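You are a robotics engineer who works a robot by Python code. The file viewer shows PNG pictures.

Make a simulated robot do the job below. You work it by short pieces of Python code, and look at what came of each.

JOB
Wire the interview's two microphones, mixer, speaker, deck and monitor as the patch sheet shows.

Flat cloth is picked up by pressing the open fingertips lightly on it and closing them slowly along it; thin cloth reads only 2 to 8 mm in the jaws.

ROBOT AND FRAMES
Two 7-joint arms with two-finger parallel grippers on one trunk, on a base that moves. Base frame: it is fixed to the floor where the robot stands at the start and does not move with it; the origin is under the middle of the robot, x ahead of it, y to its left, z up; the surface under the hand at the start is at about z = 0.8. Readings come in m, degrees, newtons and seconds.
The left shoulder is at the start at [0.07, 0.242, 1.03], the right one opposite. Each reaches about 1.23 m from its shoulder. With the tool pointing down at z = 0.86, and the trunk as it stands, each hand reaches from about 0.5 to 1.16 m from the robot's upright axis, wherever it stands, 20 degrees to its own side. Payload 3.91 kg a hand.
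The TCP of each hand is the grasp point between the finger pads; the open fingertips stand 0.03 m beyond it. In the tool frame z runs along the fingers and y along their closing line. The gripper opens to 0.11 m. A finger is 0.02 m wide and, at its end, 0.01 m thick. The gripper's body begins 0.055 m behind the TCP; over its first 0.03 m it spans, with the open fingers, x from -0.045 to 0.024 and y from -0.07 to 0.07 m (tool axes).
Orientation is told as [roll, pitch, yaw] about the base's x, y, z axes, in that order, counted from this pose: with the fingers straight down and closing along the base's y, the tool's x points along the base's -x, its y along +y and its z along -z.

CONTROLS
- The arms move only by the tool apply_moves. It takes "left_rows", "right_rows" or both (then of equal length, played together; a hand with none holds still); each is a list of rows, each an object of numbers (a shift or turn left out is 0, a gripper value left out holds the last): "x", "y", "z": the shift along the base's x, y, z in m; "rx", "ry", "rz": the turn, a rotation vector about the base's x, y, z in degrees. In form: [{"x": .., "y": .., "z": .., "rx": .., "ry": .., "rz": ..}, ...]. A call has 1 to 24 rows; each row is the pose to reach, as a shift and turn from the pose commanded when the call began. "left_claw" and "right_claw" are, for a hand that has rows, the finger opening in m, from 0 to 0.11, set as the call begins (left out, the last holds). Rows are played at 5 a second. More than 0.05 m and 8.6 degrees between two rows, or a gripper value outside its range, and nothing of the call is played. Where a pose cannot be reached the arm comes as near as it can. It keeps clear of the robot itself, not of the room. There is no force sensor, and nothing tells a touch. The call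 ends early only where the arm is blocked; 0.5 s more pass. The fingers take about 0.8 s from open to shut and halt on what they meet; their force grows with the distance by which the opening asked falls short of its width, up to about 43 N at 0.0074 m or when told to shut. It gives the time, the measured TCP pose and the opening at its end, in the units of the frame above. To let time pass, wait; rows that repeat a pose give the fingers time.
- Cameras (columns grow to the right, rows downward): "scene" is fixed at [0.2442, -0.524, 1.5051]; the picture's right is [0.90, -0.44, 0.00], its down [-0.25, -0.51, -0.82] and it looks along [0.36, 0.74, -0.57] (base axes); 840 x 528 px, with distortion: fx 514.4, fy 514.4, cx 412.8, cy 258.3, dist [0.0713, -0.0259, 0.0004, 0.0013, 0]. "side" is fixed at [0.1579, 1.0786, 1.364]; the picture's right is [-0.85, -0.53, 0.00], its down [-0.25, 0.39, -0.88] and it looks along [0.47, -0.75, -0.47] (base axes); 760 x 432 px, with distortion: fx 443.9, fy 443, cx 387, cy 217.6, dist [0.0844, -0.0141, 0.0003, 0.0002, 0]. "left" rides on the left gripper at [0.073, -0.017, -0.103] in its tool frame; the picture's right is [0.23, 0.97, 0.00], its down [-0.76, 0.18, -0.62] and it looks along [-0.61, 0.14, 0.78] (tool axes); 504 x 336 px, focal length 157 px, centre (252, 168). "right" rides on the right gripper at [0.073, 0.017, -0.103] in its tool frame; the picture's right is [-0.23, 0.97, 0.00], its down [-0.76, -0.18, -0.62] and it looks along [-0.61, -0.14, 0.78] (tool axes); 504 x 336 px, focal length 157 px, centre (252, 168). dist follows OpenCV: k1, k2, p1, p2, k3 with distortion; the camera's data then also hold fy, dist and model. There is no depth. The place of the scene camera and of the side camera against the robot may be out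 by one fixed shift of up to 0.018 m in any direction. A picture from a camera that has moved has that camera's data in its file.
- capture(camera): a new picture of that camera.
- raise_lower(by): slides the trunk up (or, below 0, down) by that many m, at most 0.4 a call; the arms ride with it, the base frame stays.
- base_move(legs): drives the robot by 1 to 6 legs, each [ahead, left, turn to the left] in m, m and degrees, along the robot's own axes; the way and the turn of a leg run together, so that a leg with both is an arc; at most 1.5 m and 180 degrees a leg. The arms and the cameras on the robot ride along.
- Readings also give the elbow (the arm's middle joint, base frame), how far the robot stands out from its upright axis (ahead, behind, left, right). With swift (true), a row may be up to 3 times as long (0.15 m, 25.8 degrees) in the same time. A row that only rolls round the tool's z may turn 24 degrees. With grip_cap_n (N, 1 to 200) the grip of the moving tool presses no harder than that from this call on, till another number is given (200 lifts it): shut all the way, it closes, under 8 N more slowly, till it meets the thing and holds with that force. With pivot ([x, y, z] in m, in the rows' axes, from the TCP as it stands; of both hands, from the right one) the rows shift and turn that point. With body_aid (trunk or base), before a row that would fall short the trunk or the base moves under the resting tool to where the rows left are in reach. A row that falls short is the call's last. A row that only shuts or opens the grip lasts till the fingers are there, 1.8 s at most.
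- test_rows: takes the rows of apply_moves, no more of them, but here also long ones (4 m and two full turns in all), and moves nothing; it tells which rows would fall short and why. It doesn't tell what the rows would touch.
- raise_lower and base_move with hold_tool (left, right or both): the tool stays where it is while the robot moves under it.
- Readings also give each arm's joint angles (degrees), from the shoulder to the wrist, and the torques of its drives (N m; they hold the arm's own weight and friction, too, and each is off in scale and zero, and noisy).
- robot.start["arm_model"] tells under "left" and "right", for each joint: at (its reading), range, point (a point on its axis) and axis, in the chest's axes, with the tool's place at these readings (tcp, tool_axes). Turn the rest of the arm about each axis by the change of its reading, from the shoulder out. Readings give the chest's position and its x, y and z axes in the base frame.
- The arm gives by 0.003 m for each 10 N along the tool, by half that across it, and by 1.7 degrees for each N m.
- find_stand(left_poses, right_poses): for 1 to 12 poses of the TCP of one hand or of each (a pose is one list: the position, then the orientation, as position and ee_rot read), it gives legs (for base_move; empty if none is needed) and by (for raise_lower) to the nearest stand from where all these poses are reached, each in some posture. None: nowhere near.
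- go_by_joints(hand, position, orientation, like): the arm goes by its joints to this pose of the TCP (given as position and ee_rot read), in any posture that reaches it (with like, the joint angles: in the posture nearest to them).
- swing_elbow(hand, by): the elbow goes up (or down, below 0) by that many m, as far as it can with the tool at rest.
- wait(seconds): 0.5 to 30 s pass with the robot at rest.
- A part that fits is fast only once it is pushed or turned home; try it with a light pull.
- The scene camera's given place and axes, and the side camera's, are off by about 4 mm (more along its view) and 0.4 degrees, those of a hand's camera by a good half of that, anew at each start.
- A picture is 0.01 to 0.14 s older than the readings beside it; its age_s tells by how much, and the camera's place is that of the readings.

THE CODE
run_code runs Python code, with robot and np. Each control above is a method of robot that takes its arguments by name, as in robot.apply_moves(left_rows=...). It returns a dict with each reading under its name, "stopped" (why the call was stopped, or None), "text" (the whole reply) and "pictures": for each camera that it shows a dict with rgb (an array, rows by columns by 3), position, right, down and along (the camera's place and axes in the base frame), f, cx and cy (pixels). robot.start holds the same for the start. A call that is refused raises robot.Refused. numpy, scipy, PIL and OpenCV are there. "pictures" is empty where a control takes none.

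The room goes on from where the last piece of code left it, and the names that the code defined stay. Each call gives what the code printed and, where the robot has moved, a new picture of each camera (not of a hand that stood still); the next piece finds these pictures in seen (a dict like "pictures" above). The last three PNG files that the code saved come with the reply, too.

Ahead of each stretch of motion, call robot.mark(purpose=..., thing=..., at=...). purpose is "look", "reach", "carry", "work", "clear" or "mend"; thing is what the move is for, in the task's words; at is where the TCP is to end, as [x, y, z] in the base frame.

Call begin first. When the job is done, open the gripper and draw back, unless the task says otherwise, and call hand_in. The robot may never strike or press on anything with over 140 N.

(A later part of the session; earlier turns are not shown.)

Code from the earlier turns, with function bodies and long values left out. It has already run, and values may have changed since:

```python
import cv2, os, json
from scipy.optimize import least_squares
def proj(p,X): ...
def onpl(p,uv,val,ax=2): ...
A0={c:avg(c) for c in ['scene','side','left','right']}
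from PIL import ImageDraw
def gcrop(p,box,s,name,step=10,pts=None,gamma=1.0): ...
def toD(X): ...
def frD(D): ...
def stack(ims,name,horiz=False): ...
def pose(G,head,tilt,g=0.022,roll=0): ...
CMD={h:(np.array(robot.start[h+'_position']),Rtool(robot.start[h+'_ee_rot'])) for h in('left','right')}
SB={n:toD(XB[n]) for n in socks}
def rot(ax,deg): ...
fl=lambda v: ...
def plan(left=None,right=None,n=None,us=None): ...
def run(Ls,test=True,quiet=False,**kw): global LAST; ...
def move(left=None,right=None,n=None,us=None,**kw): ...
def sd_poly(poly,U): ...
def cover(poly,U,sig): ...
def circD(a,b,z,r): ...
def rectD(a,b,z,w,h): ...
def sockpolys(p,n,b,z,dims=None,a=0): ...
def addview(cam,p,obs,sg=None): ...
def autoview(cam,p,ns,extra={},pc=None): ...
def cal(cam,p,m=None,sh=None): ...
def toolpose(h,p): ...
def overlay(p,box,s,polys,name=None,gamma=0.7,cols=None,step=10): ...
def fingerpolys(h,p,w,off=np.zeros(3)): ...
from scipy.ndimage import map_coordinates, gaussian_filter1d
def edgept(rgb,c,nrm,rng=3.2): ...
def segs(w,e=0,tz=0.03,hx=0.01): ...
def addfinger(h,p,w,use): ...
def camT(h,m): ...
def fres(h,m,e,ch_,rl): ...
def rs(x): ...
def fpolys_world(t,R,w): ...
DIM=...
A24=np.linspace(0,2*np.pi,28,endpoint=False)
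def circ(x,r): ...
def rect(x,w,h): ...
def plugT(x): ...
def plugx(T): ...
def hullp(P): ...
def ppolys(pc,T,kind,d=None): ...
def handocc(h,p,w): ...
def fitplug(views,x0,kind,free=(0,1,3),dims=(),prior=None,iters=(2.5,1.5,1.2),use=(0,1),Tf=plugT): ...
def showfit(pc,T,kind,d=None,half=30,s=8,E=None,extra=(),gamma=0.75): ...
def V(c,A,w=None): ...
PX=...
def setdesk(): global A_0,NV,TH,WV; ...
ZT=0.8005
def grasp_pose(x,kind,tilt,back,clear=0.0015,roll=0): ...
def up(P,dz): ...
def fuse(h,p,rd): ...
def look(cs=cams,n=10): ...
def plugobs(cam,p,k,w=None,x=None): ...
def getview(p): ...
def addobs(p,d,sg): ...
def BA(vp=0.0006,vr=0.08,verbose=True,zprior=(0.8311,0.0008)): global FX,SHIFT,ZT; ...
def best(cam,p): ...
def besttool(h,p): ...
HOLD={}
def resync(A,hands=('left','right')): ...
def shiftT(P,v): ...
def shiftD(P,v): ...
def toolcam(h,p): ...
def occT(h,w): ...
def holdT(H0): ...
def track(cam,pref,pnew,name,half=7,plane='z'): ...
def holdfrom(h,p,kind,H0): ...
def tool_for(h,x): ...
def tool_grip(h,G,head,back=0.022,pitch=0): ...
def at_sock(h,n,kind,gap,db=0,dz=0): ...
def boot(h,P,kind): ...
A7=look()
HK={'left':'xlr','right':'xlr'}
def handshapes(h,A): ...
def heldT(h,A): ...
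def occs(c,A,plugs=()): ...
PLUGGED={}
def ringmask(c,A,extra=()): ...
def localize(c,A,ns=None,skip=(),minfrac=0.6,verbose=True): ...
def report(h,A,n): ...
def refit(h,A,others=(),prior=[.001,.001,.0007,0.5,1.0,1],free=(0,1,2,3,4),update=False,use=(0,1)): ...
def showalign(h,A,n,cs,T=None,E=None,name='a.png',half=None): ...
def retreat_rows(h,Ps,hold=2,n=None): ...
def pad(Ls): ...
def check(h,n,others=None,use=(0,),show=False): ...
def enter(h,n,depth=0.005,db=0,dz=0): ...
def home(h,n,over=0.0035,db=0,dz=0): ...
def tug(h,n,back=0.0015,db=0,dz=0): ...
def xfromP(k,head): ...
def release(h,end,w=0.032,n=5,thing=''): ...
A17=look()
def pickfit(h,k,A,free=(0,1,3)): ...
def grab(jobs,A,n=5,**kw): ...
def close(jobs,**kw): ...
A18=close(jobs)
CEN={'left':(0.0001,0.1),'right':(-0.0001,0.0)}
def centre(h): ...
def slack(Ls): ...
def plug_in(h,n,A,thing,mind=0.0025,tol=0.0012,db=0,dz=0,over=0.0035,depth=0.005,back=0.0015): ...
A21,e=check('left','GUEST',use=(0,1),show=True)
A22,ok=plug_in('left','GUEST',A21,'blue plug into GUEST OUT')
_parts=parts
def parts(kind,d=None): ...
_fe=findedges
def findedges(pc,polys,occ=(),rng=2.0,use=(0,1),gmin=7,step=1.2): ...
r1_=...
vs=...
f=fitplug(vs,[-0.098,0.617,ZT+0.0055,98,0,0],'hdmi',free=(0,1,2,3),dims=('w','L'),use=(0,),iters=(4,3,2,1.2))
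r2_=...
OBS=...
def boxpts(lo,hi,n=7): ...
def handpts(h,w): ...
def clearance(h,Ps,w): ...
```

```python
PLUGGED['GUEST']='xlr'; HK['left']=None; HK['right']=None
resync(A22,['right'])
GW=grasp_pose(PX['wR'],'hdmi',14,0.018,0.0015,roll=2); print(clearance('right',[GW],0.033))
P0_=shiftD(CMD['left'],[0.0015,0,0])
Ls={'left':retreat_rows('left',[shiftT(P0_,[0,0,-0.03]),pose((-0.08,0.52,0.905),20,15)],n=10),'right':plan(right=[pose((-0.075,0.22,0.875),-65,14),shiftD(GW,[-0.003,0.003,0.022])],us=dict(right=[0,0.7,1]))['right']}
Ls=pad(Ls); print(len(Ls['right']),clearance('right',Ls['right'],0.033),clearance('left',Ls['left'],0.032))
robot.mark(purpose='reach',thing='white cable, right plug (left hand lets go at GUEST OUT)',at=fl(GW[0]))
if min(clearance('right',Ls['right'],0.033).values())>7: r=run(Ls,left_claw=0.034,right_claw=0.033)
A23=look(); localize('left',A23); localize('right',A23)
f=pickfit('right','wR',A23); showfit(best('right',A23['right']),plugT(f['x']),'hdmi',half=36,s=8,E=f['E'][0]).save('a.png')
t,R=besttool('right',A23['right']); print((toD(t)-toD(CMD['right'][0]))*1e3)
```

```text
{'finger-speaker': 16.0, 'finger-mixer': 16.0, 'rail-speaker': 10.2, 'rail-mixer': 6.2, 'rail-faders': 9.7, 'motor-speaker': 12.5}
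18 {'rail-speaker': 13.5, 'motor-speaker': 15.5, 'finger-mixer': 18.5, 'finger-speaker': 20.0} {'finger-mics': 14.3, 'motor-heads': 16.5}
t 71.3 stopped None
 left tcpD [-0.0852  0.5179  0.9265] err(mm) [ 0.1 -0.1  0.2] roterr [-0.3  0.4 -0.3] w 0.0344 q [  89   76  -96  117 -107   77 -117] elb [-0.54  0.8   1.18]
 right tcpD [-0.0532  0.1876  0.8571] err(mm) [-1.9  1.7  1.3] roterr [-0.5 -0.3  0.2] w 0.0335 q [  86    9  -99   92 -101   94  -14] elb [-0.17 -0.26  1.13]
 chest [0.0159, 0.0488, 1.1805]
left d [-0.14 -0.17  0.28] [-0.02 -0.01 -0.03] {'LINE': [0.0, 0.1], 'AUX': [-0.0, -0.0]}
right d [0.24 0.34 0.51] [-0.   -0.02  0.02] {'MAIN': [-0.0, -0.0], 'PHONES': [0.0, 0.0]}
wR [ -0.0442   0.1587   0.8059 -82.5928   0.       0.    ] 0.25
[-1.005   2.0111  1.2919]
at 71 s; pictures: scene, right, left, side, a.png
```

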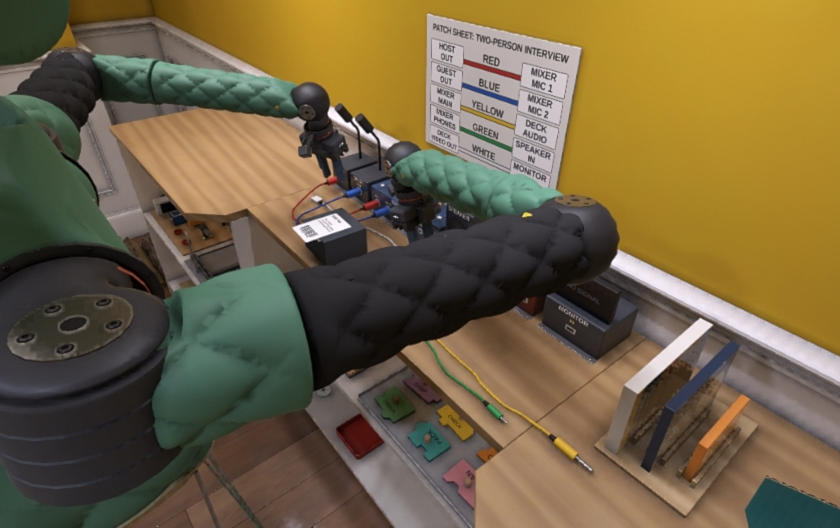

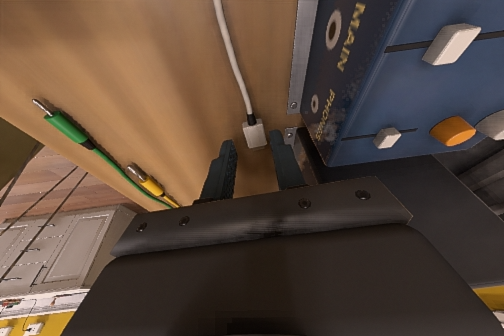

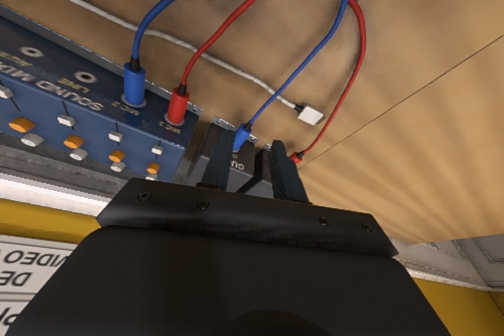

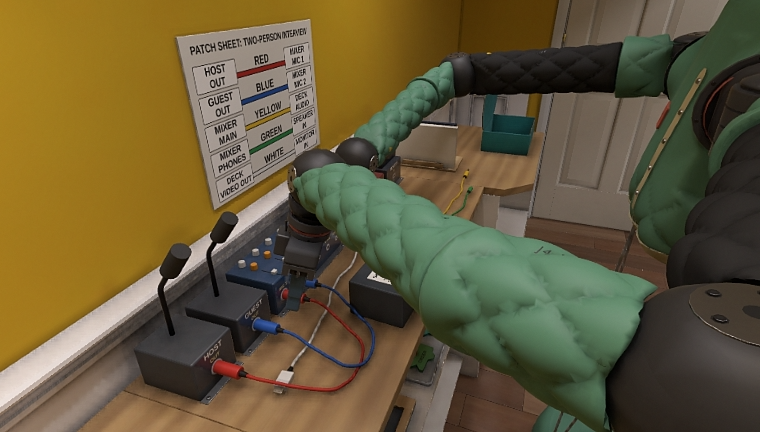

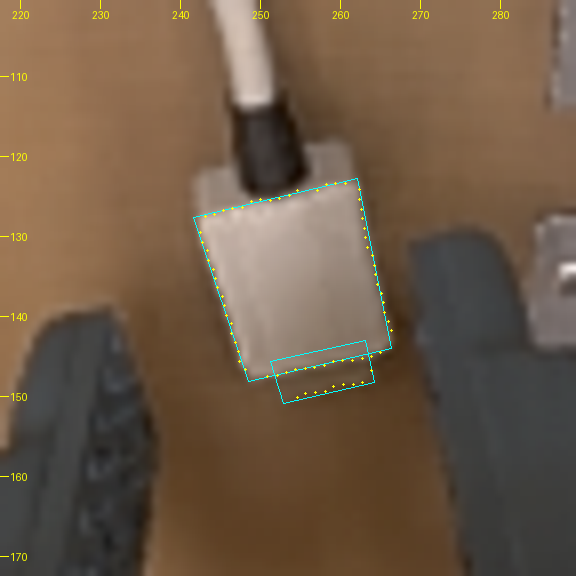

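```python
resync(A23,['right'])
GW=grasp_pose(PX['wR'],'hdmi',14,0.018,0.001,roll=2)
r=move(right=[shiftD(GW,[-0.0005,0.001,0.008]),GW],n=6)
A24_=look(['right']); localize('right',A24_); t,R=besttool('right',A24_['right']); print('err',(toD(t)-toD(GW[0]))*1e3,'clear',((t+R@[0.01,-0.016,0.03])[2]-ZT)*1e3,clearance('right',[(t,R)],0.033))
pickfit('right','wR',A24_); print('plug in tool',R.T@(plugT(PX['wR'])[0]-t))
```

```text
t 72.8 stopped None
 left tcpD [-0.0852  0.5178  0.9266] err(mm) [ 0.2 -0.3  0.3] roterr [-0.3  0.4 -0.3] w 0.0344 q [  89   76  -96  117 -107   77 -117] elb [-0.54  0.8   1.18]
 right tcpD [-0.0493  0.1835  0.8318] err(mm) [-0.9  0.3 -1.5] roterr [ 0.1  0.  -0. ] w 0.0335 q [  84   10 -100   91 -102   92  -15] elb [-0.17 -0.26  1.12]
 chest [0.016, 0.0487, 1.1805]
right d [-0.37 -0.12  0.13] [-0.02  0.    0.02] {'MAIN': [-0.0, -0.0], 'PHONES': [0.1, 0.0]}
err [-0.1443 -0.5394 -0.6458] clear -0.19279313896469752 {'finger-speaker': 16.1, 'finger-mixer': 16.3, 'rail-speaker': 10.2, 'rail-mixer': 5.2, 'rail-faders': 10.0, 'motor-speaker': 12.6}
wR [ -0.0443   0.1588   0.8059 -83.315    0.       0.    ] 0.31
plug in tool [-0.0171  0.      0.0318]
at 73 s; pictures: scene, right, side
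```

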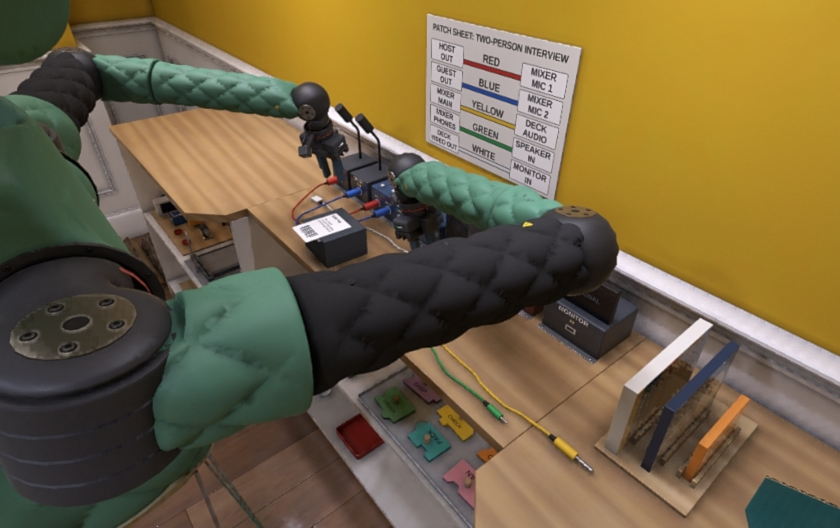

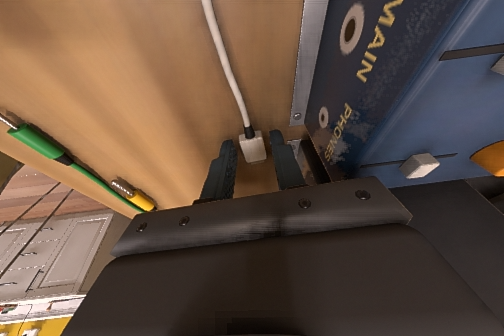

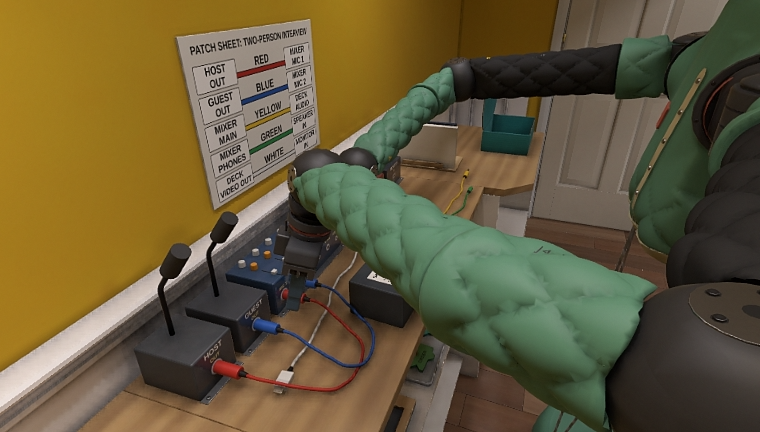

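```python
def centre(h):
    H=HOLD[h]; p=H[0].copy(); p[1]=CEN[h][0]; x=H[1][:,0].copy(); x[1]=0; x/=np.linalg.norm(x); y=np.array([0,1.,0])
    HOLD[h]=(p,np.stack([x,y,np.cross(x,y)],1)@rot([0,0,1],CEN[h][1]))
jobs={'right':('wR',14,0.018,0.001)}
A25=close(jobs); centre('right'); print(HOLD['right'])
def colscore(p,col):
    I=p['rgb'].astype(np.float32); R_,G_,B_=I[...,0],I[...,1],I[...,2]
    return {'r':(R_-1.9*G_),'b':(B_-1.3*R_),'w':np.minimum(B_,G_)-0.8*R_,'y':G_-2.2*B_,'g':G_-1.15*R_}[col]
def strand(col,a,br,views,zr=(0.80,0.85)):
    Bs=np.arange(br[0],br[1],0.0005); Zs=np.arange(zr[0],zr[1],0.0005); G=np.stack([np.full((len(Bs),len(Zs)),a)]+list(np.meshgrid(Bs,Zs,indexing='ij')),-1).reshape(-1,3)
    s=np.ones(len(G))
    for pc in views:
        uv=proj(pc,frD(G)); s*=np.clip(map_coordinates(cv2.GaussianBlur(colscore(pc,col),(0,0),0.8),[uv[:,1],uv[:,0]],order=1),0,None)
    k=s>0.6*s.max(); return G[k].mean(0) if s.max()>0 else None
vw=[best('side',A23['side']),best('left',A22['left']),best('left',A23['left'])]
for col,br in(('b',(0.49,0.56)),('r',(0.42,0.48)),('b',(0.37,0.44))):
    print(col,[strand(col,a,br,vw) for a in(-0.07,-0.085,-0.1,-0.11)])
```

```text
t 74.0 stopped None
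 left tcpD [-0.0852  0.5178  0.9265] err(mm) [ 0.2 -0.3  0.2] roterr [-0.3  0.4 -0.3] w 0.0344 q [  89   76  -96  117 -107   77 -117] elb [-0.54  0.8   1.18]
 right tcpD [-0.0498  0.1834  0.8319] err(mm) [-1.4  0.2 -1.4] roterr [0.3 0.4 0. ] w 0.0198 q [  84   10  -99   91 -102   92  -15] elb [-0.17 -0.26  1.12]
 chest [0.016, 0.0487, 1.1805]
right d [ 0.18 -0.21  0.97] [-0.02 -0.02 -0.01] {'MAIN': [0.0, -0.0], 'PHONES': [-0.0, 0.0]}
right hold [-19.0802  -0.5274  32.3892] fit [ 2.     -0.5132] -0.04134978119526334 rms 0.35
  tip clearance 0.5396616358643858
(array([-0.0191, -0.0001,  0.0324]), array([[-0.9716,  0.    , -0.2366],
       [ 0.    ,  1.    ,  0.    ],
       [ 0.2366,  0.    , -0.9716]]))
b [array([-0.07  ,  0.5296,  0.8313]), array([-0.085 ,  0.5315,  0.8288]), array([-0.1   ,  0.5352,  0.8252]), array([-0.11  ,  0.5371,  0.8234])]
r [array([-0.07  ,  0.44  ,  0.8306]), array([-0.085 ,  0.4432,  0.8284]), array([-0.1   ,  0.449 ,  0.8248]), None]
b [None, array([-0.085 ,  0.3998,  0.8327]), None, None]
at 74 s; pictures: scene, right, side, hold.png
```

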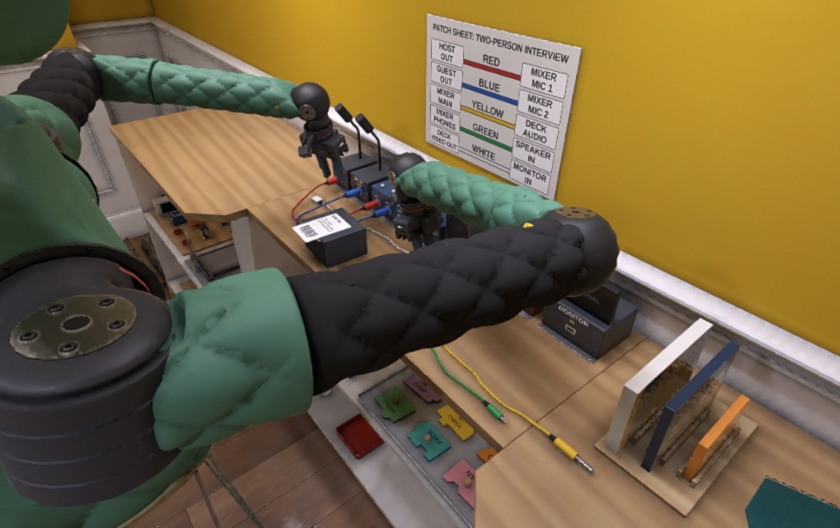

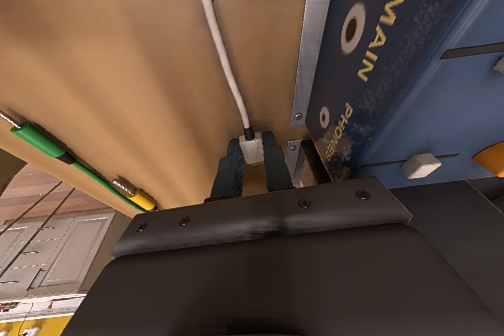

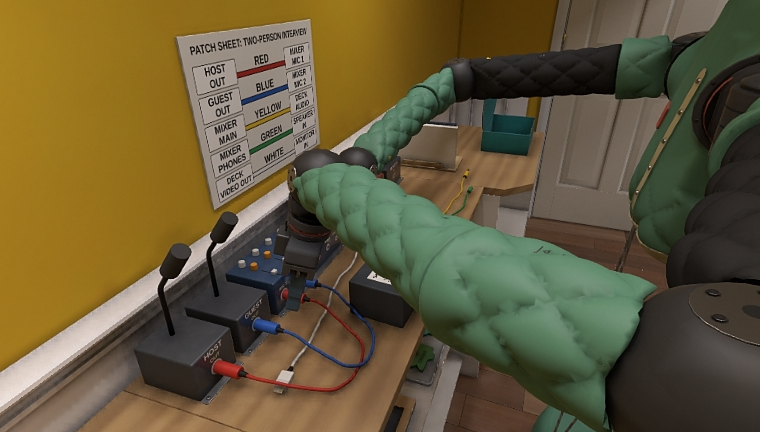

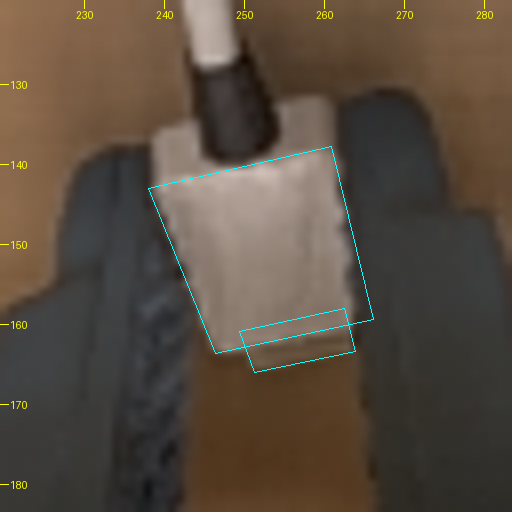

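```python
resync(A25,['right']); resync(A23,['left'])
Rp=[tool_grip('right',(-0.066,0.168,0.819),-88,0.02),tool_grip('right',(-0.079,0.08,0.824),-90,0.02),tool_grip('right',(-0.08,-0.19,0.824),-90,0.02)]
Lp=[pose((-0.085,0.42,0.905),50,14),pose((-0.085,0.26,0.885),86,14),pose((-0.084,0.237,0.85),90,14,g=0.027)]
Ls=plan(Lp,Rp,n=22,us=dict(left=[0,0.45,0.85,1],right=[0,0.08,0.32,1]))
print(clearance('right',Ls['right'],0.02),clearance('left',Ls['left'],0.034))
robot.mark(purpose='carry',thing='white cable, drawn out toward MONITOR IN',at=fl(Rp[-1][0]))
r=run(Ls)
A26=look(); localize('left',A26); localize('right',A26)
```

```text
{'rail-speaker': 5.8, 'rail-mixer': 5.5, 'rail-faders': 10.4, 'motor-speaker': 12.9} {'finger-printer': 12.6}
t 79.5 stopped None
 left tcpD [-0.0839  0.2297  0.8771] err(mm) [ 0.1 -0.8  0.9] roterr [0.2 0.2 0.1] w 0.0344 q [  83   45  -94  114 -103   97  -20] elb [-0.3   0.63  1.13]
 right tcpD [-0.0802 -0.1852  0.851 ] err(mm) [-0.3 -1.4  0. ] roterr [-0.2 -0.1 -0.1] w 0.0197 q [  87   47 -101  113 -104   91  -22] elb [-0.31 -0.57  1.15]
 chest [0.0181, 0.0443, 1.1794]
left d [-0.23 -0.3   0.22] [0.01 0.01 0.02] {'AUX': [0.0, 0.0], 'MAIN': [0.0, 0.0], 'PHONES': [-0.0, -0.0]}
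right d [ 0.15 -0.33  0.4 ] [-0.02 -0.01 -0.  ] {'MON': [0.0, 0.0]}
at 80 s; pictures: scene, right, left, side
```

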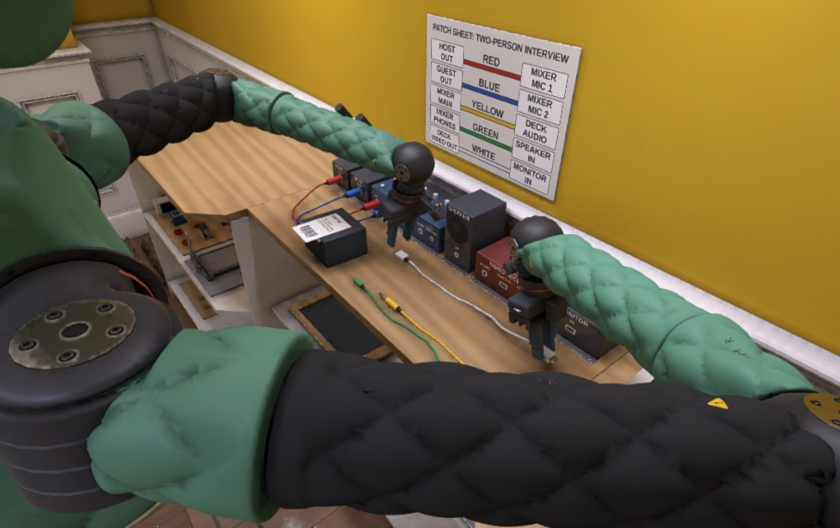

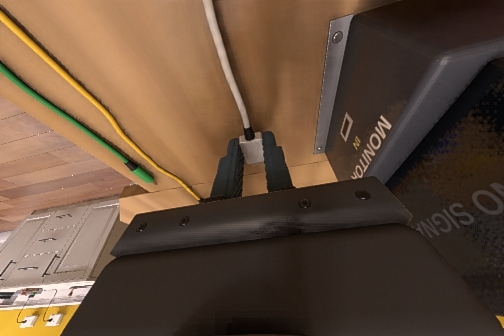

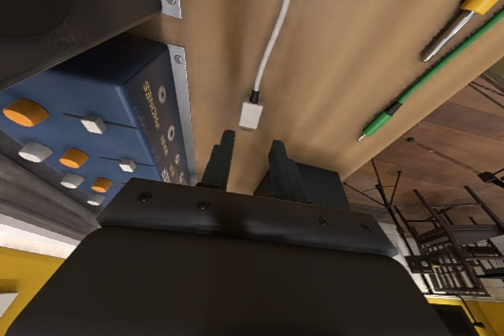

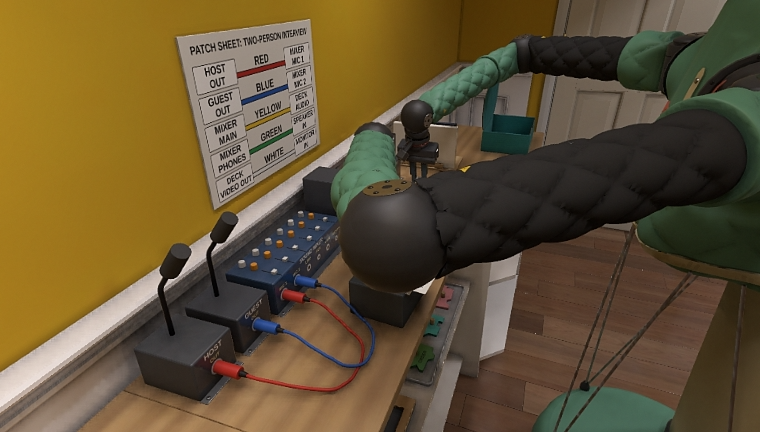

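```python
pc=best('left',A26['left']); c=toD(onpl(pc,(251,116),ZT+0.0102)); print(c)
PX['wL']=np.array([c[0],c[1]+0.015,ZT+0.0051,88,0,0])
vs=[(pc,occs('left',A26)),(best('scene',A26['scene']),())]
f=fitplug(vs,PX['wL'],'hdmi',free=(0,1,2,3,4,5),use=(0,),iters=(3,2,1.2),prior=[.005,.005,.002,5,3,3]); print(f['x'],f['sd'],f['rms'])
PX['wL'][[0,1,3]]=f['x'][[0,1,3]]
f=fitplug(vs,PX['wL'],'hdmi',free=(0,1,3),use=(0,),iters=(2,1.2)); print(f['x'],f['rms']); PX['wL']=f['x']
stack([showfit(v[0],plugT(f['x']),'hdmi',half=hf,s=260/hf,E=f['E'][i]) for i,(v,hf) in enumerate(zip(vs,(28,14)))],'a.png',True)
G=grasp_pose(PX['wL'],'hdmi',14,0.018,0.001); print(clearance('left',[G],0.034))
```

```text
[-0.0795  0.2323  0.811 ]
[-0.0783  0.2478  0.8057 90.2947  0.0199 -1.8431] [0.2929 0.3785 0.4514 0.6844 0.7669 1.7653] 0.2209472284385951
[-0.0785  0.2477  0.8059 90.6007  0.      0.    ] 0.2333736877063525
{}
at 80 s; pictures: a.png
```

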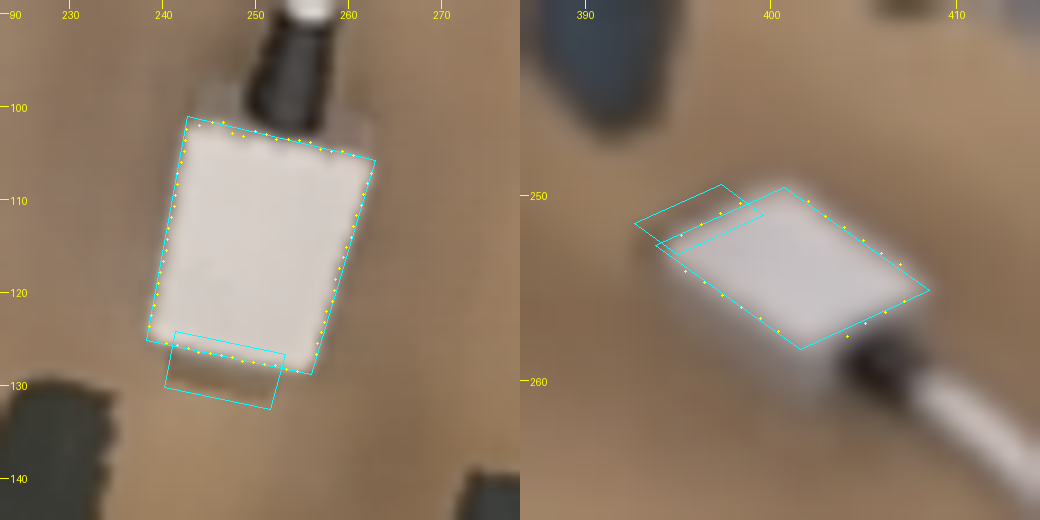

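```python
jobs={'left':('wL',14,0.018,0.0012)}
robot.mark(purpose='reach',thing='white cable, left plug',at=fl(G[0]))
grab(jobs,A26,n=7)
A27a=look(['left']); localize('left',A27a); pickfit('left','wL',A27a); t,R=besttool('left',A27a['left']); print('plug in tool',R.T@(plugT(PX['wL'])[0]-t),'clear',((t+R@[0.01,0,0.03])[2]-ZT)*1e3)
A27=close(jobs); centre('left')
stack([gcrop(A24_['right'],(222,120,282,180),8,None),gcrop(A27['right'],(222,120,282,180),8,None),gcrop(A27a['left'],(222,120,282,180),8,None),gcrop(A27['left'],(222,120,282,180),8,None)],'a.png',True)
```

```text
left d [ 0.15 -0.03  0.11] [ 0.01 -0.   -0.01] {'MAIN': [-0.0, 0.0], 'PHONES': [-0.0, -0.0]}
wL [-0.0784  0.2478  0.8059 90.8574  0.      0.    ] 0.38
plug in tool [-0.0175  0.0006  0.0326] clear 0.9584702193696781
t 82.2 stopped None
 left tcpD [-0.0785  0.2231  0.8326] err(mm) [-0.3  0.4 -0.9] roterr [ 0.1 -0.1 -0.3] w 0.0199 q [  80   43  -96  111 -106   94  -20] elb [-0.29  0.62  1.11]
 right tcpD [-0.0803 -0.1854  0.851 ] err(mm) [-0.4 -1.6  0. ] roterr [-0.2 -0.1 -0.1] w 0.0197 q [  87   47 -101  113 -104   91  -22] elb [-0.31 -0.57  1.15]
 chest [0.0181, 0.0442, 1.1795]
left d [0.08 0.   0.14] [ 0.01 -0.   -0.  ] {'MAIN': [0.0, 0.0], 'PHONES': [-0.0, -0.0]}
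left hold [-16.7846  -0.1106  32.127 ] fit [-0.4079 -0.1173] 0.019144054916974847 rms 0.45
  tip clearance 0.6484586719849306
at 82 s; pictures: scene, left, side, hold.png, a.png
```

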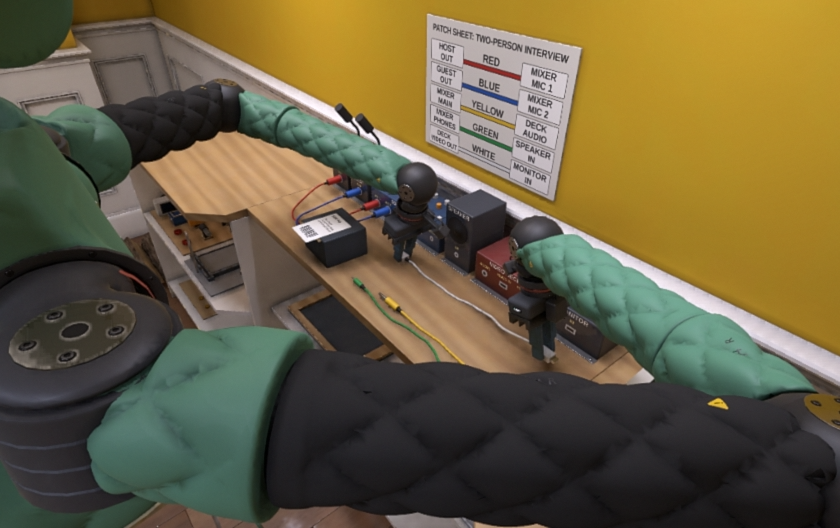

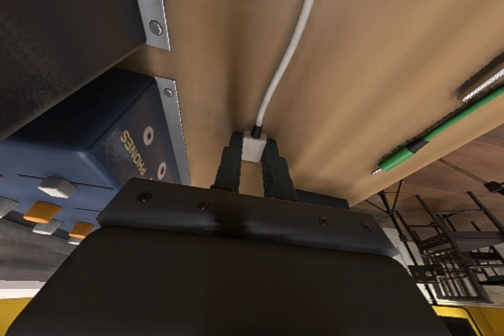

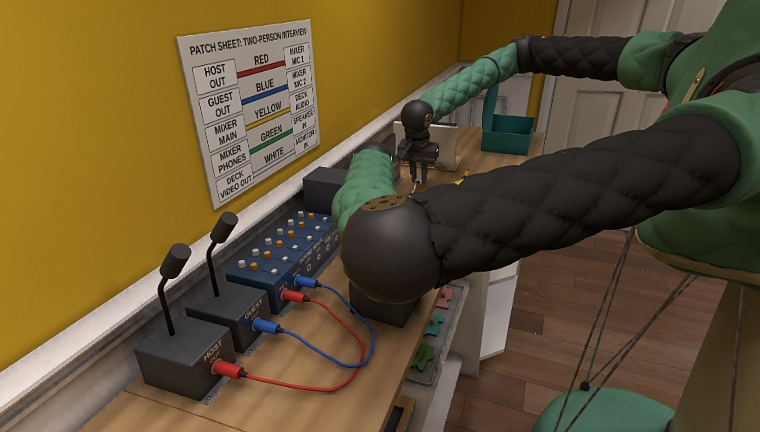

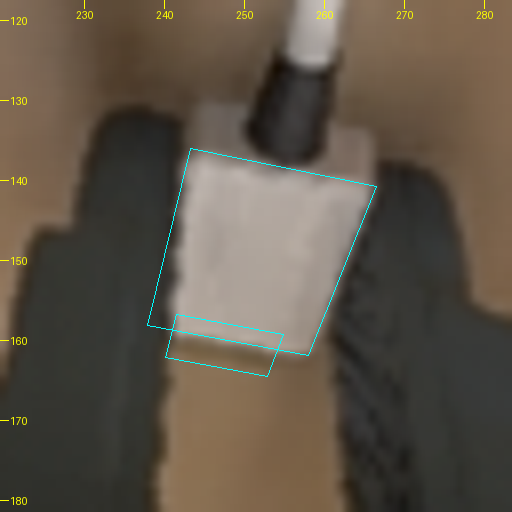

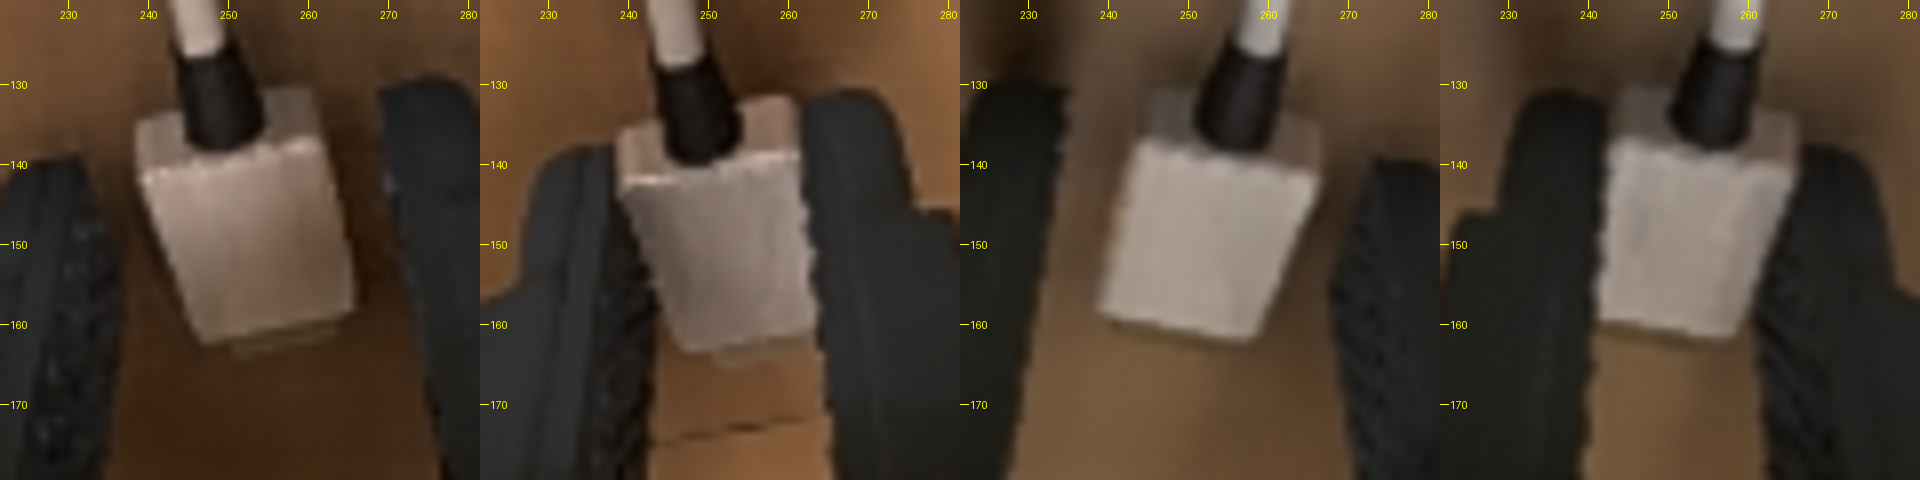

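```python
resync(A27,['left']); resync(A26,['right'])
Lp=[tool_grip('left',(-0.085,0.19,0.85),84,0.018),tool_grip('left',(-0.08,0.07,0.875),35,0.018),tool_grip('left',(-0.06,0.02,0.85),0,0.018)]
Rp=[tool_grip('right',(-0.08,-0.19,0.85),-84,0.018),tool_grip('right',(-0.068,-0.188,0.865),-35,0.018),at_sock('right','MON','hdmi',0.004)]
us=[0,0.17,0.62,1]
Ls=plan(Lp,Rp,us=dict(left=us,right=us)); print(len(Ls['left']),slack(Ls)); print(clearance('right',Ls['right'],0.02),clearance('left',Ls['left'],0.02))
robot.mark(purpose='carry',thing='white cable to MONITOR IN and DECK VIDEO OUT',at=fl(Rp[-1][0]))
if slack(Ls)[1:].max()<=slack(Ls)[0]+0.001:
    r=run(Ls); A28,e=check('right','MON',use=(0,),show=True); localize('left',A28); localize('right',A28)
    stack([gcrop(A28['left'],(0,60,252,210),4,None,gamma=0.7,step=20),gcrop(A28['right'],(252,60,504,210),3.8,None,gamma=0.7,step=20)],'b.png',True)
```

```text
22 [0.377 0.377 0.374 0.369 0.36  0.347 0.333 0.316 0.298 0.281 0.265 0.251 0.239 0.231 0.224 0.218 0.214 0.211 0.209 0.209 0.209 0.209 0.209]
{} {}
t 87.2 stopped None
 left tcpD [-0.0669  0.0198  0.8761] err(mm) [-0.8 -0.2 -1. ] roterr [ 0.  -0.   0.6] w 0.0199 q [  87   28  -99  111 -111   80  -94] elb [-0.22  0.51  1.15]
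 right tcpD [-0.0393 -0.1871  0.8578] err(mm) [-0.1 -1.2 -1.1] roterr [ 0.1  0.6 -0.3] w 0.0197 q [  90   51 -105  114 -109   71 -113] elb [-0.34 -0.6   1.17]
 chest [0.0187, 0.0432, 1.1791]
right tip - socket (a,b,z) mm [-3.65 -0.97 -1.26] head,pitch,roll [-0.28 -0.57  0.2 ]
right ('left',) refit dx [-0.11 -0.06  0.08] [-0.03  2.42  0.  ] rms 0.39 sd [0.61 0.41 0.58 0.49 0.78] tip [  -3.78 -187.09  832.04]
   torques [37.87, -5.64, 30.39, 5.76, 0.42, -1.64, 0.05] w 0.0197
left d [-0.09  0.42  0.06] [-0.   -0.   -0.05] {'LINE': [-0.0, 0.0], 'AUX': [-0.1, -0.0], 'MAIN': [0.0, 0.0], 'PHONES': [-0.0, -0.0], 'SPK': [0.1, 0.0], 'VOUT': [-0.0, -0.0]}
right d [-0.02  0.42  0.02] [-0.   -0.    0.01] {'VIN': [-0.0, -0.0], 'VOUT': [0.1, 0.0]}
at 87 s; pictures: scene, right, left, side, a.png, b.png
```

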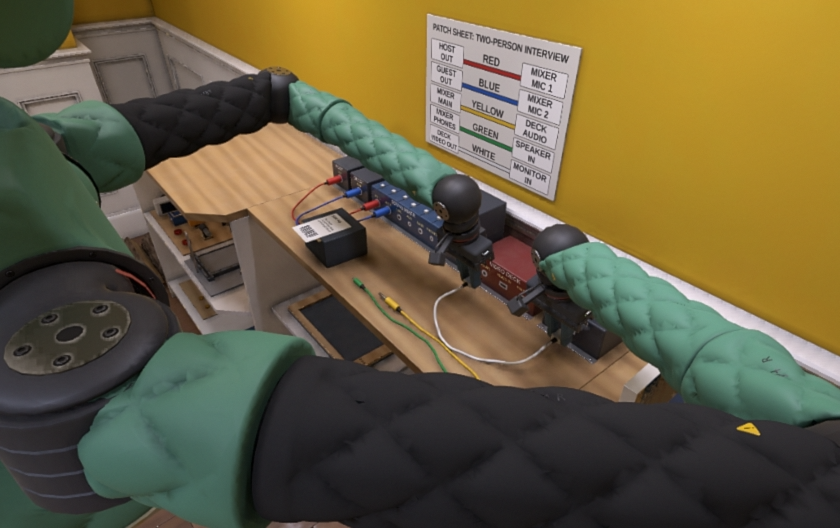

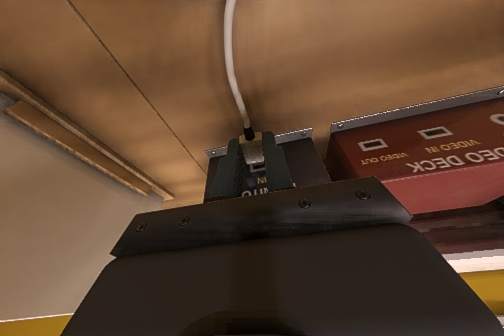

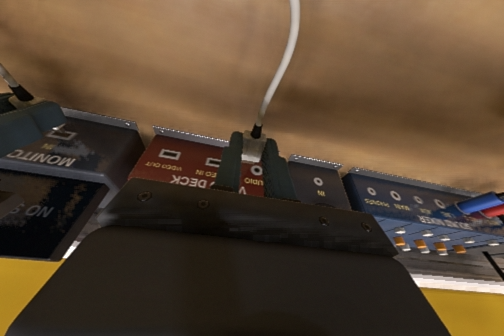

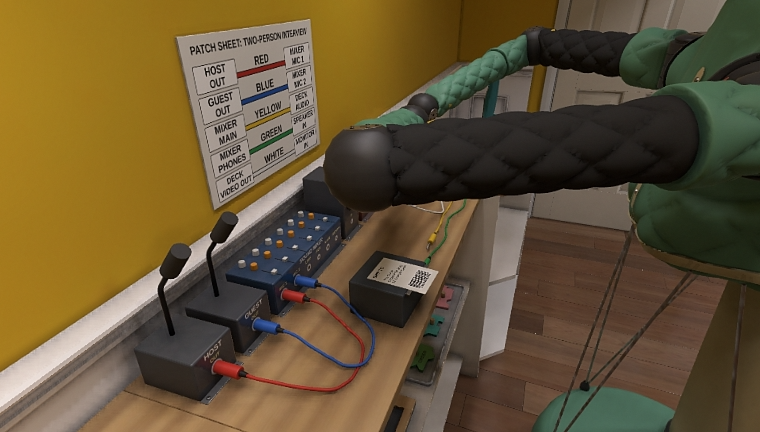

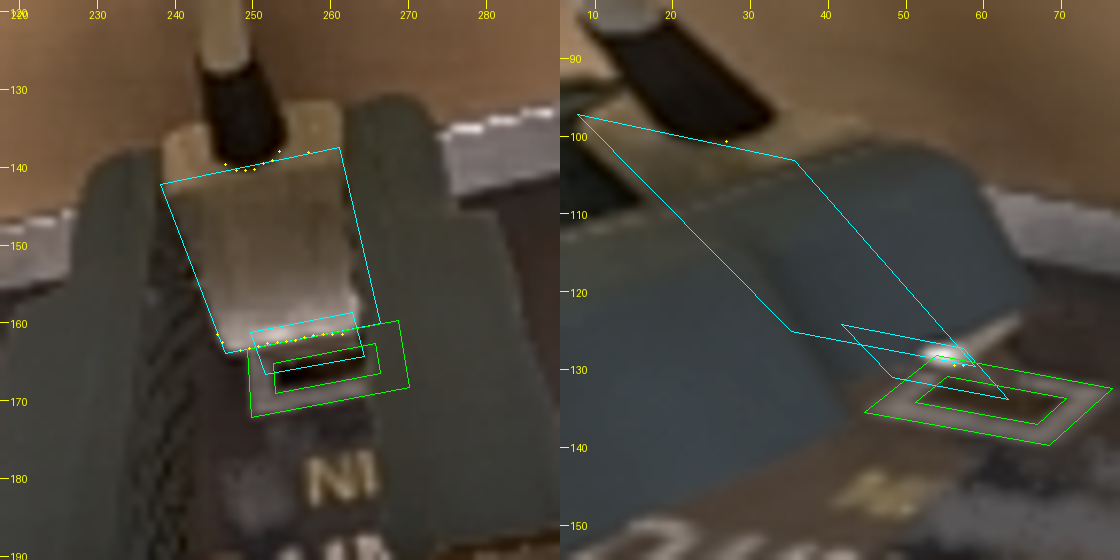

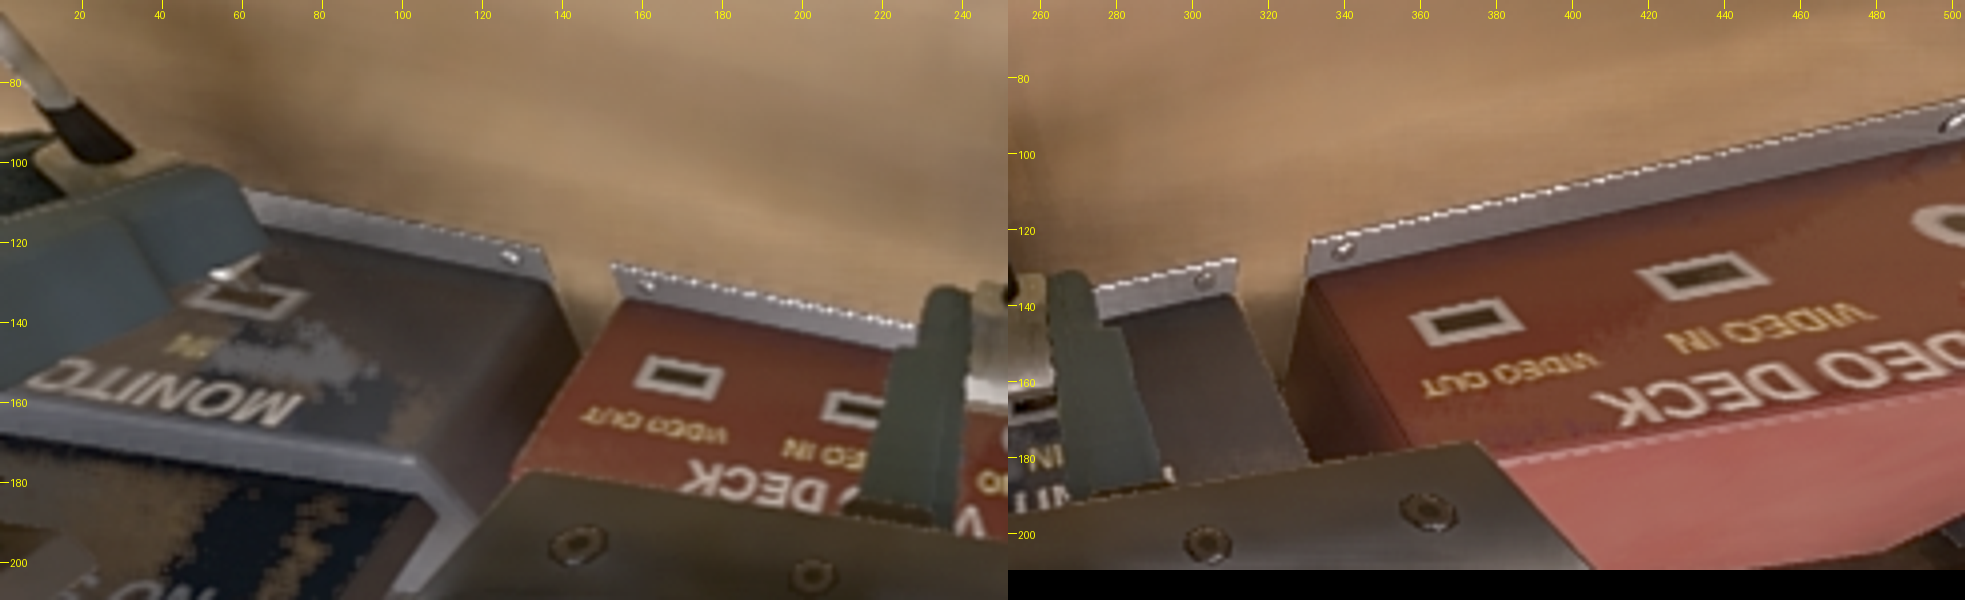

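```python
from scipy.ndimage import spline_filter
BOOT={k:dict(b0=0.0042,b1=0.0032,bl=0.011) for k in DIM}
def model(kind,d):
    L=d['L']; M={'boot':(np.vstack([circ(-L,d['b0']),circ(-L-d['bl'],d['b1'])]),'dark')}
    P=parts(kind,d); M['body']=(P[0],'bright' if kind=='hdmi' else 'col'); M['nose']=(P[1],'any'); return M
def edges2(pc,polys,modes,use,occ,rng,front):
    H,W=pc['rgb'].shape[:2]; allp=np.vstack(list(polys.values())); lo=np.maximum(np.floor(allp.min(0)-12),0).astype(int); hi=np.minimum(allp.max(0)+12,[W,H]).astype(int)
    out={k:[] for k in use}
    if (hi-lo).min()<8: return {k:np.zeros((0,2)) for k in use}
    sub=pc['rgb'][lo[1]:hi[1],lo[0]:hi[0]].astype(float); sp=[spline_filter(sub[...,k],3) for k in range(3)]; s=np.arange(-rng-1.2,rng+1.2,0.1)
    order=['nose','body','boot'] if front else ['boot','body','nose']
    for k in use:
        Q=polys[k]; Qc=np.vstack([Q,Q[:1]]); cl=np.r_[0,np.cumsum(np.linalg.norm(np.diff(Qc,axis=0),axis=1))]; cen=Q.mean(0)
        at=lambda l:np.array([np.interp(l%cl[-1],cl,Qc[:,0]),np.interp(l%cl[-1],cl,Qc[:,1])])
        for l in np.arange(0,cl[-1],1.0):
            c=at(l); d=at(l+0.6)-at(l-0.6)
            if np.linalg.norm(d)<1.08: continue
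            d/=np.linalg.norm(d); nrm=np.array([-d[1],d[0]]); nrm*=np.sign(nrm@(c-cen))
            if not(3<c[0]<W-4 and 3<c[1]<H-4) or any(sd_poly(o,c[None])[0]<1.3 for o in occ): continue
            if any(sd_poly(polys[j],c[None])[0]<1.3 for j in order[:order.index(k)]): continue
            P=c[None]+s[:,None]*nrm[None]; B=P-lo
            I=np.stack([map_coordinates(sp[j],[B[:,1],B[:,0]],order=3,mode='nearest',prefilter=False) for j in range(3)],1); G=gaussian_filter1d(I,3.5,axis=0,order=1)*10
            m=modes[k]; lum=G@[0.3,0.55,0.15]
            g={'dark':lum,'bright':-G@[0.2,0.3,0.5],'any':abs(lum),'col':np.linalg.norm(G-0.5*G.mean(1,keepdims=True),axis=1)}[m].copy(); g[abs(s)>rng]=0; j=g.argmax()
            if g[j]>7 and abs(s[j])<rng-0.15: out[k].append(P[j])
    return {k:np.array(v).reshape(-1,2) for k,v in out.items()}
def polys2(pc,T,M): return {k:hullp(proj(pc,T[0]+v[0]@T[1].T)) for k,v in M.items()}
def fit2(views,x0,kind,use=('boot',),free=(0,1,3),dims=(),prior=None,iters=(2.2,1.4,1.1),Tf=plugT):
    x=np.array(x0,float); d=dict(DIM[kind],**BOOT[kind]); sc_=np.array([1e-3]*3+[1.]*3)[list(free)]
    def un(v):
        xx=x.copy(); xx[list(free)]=v[:len(free)]*sc_; dd=dict(d); dd.update({k:v[len(free)+i]*1e-3 for i,k in enumerate(dims)}); return xx,dd
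    for rng in iters:
        T=Tf(x); M=model(kind,d); modes={k:v[1] for k,v in M.items()}
        E=[edges2(pc,polys2(pc,T,M),modes,use,occ,rng,(pc['position']-T[0])@T[1][:,0]>0) for pc,occ in views]
        def rs(v):
            xx,dd=un(v); r=[]; M=model(kind,dd); M={k:M[k] for k in use}; T=Tf(xx)
            for (pc,occ),e in zip(views,E):
                po=polys2(pc,T,M); r+=[sd_poly(po[k],e[k])/0.5 for k in use if len(e[k])]
            if prior is not None: r.append(((xx-np.array(x0))/np.array(prior))[list(free)])
            return np.concatenate(r)
        v0=np.r_[x[list(free)]/sc_,[d[k]*1e3 for k in dims]]
        s=least_squares(rs,v0,jac=lambda v:np.stack([(rs(v+dv)-rs(v-dv))/0.1 for dv in np.eye(len(v))*0.05],1),loss='soft_l1',f_scale=0.6,max_nfev=12); x,d=un(s.x)
    return dict(x=x,d=d,E=E,T=Tf(x),kind=kind,views=views,rms=np.sqrt(np.mean(s.fun**2))*0.5,sd=np.sqrt(np.diag(np.linalg.pinv(s.jac.T@s.jac))))
def show2(f,n=None,name='a.png',size=520,halfs=None):
    ims=[]
    for i,((pc,occ),e) in enumerate(zip(f['views'],f['E'])):
        po=list(polys2(pc,f['T'],model(f['kind'],f['d'])).values()); ex=sockpolys(pc,n,SB[n][1],SB[n][2]) if n else []
        al=np.vstack(po+ex); c=((al.min(0)+al.max(0))/2).round().astype(int); hf=int((al.max(0)-al.min(0)).max()/2+6); box=(c[0]-hf,c[1]-hf,c[0]+hf,c[1]+hf); s=size/(2*hf)
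        im=overlay(pc,box,s,po+ex,gamma=0.7,cols=[(0,255,255)]*3+[(0,255,0)]*2); dr=ImageDraw.Draw(im)
        for u,v in np.vstack(list(e.values())): x,y=(u+.5-box[0])*s,(v+.5-box[1])*s; dr.ellipse([x-1,y-1,x+1,y+1],fill=(255,255,0))
        ims.append(im)
    return stack(ims,name,True)
xw=np.array([-0.0443,0.1585,ZT+0.0051,-83,0,0])
f=fit2([(best('right',A24_['right']),()),(best('right',A23['right']),()),(best('right',A22['right']),()),(best('left',A17['left']),())],xw,'hdmi',use=('boot','body'),free=(0,1,3),dims=('b0','b1','bl')); print(f['x'],f['d'],f['rms']); i1=show2(f,name=None,size=440)
xw=np.array([-0.0988,0.6147,ZT+0.0051,97.2,0,0])
f=fit2([(best('left',A7['left']),()),(best('left',A22['left']),()),(best('right',A7['right']),()),(best('left',A21['left']),())],xw,'hdmi',use=('boot',),free=(0,1,2),dims=('b0','b1','bl')); print(f['x'],f['d'],f['rms'],f['sd'],f['x'][2]-ZT); i2=show2(f,name=None,size=440)
stack([i1,i2],'a.png')
```

```text
[ -0.0444   0.1583   0.8059 -83.5122   0.       0.    ] {'w': 0.0104, 'r': 0.0051, 'L': 0.03, 'wn': 0.007, 'rn': 0.00225, 'Ln': 0.009, 'b0': np.float64(0.004648932930478422), 'b1': np.float64(0.0033775525565653453), 'bl': np.float64(0.011339316076978403)} 0.22466213939048932
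[-0.099   0.6152  0.8066 97.2     0.      0.    ] {'w': 0.0104, 'r': 0.0051, 'L': 0.03, 'wn': 0.007, 'rn': 0.00225, 'Ln': 0.009, 'b0': np.float64(0.004773115775819249), 'b1': np.float64(0.0033372675376612715), 'bl': np.float64(0.011868045895138034)} 0.2993389428308904 [0.0899 0.1701 0.2255 0.0689 0.0753 0.2445] 0.0057671589224115305
at 87 s; pictures: a.png
```

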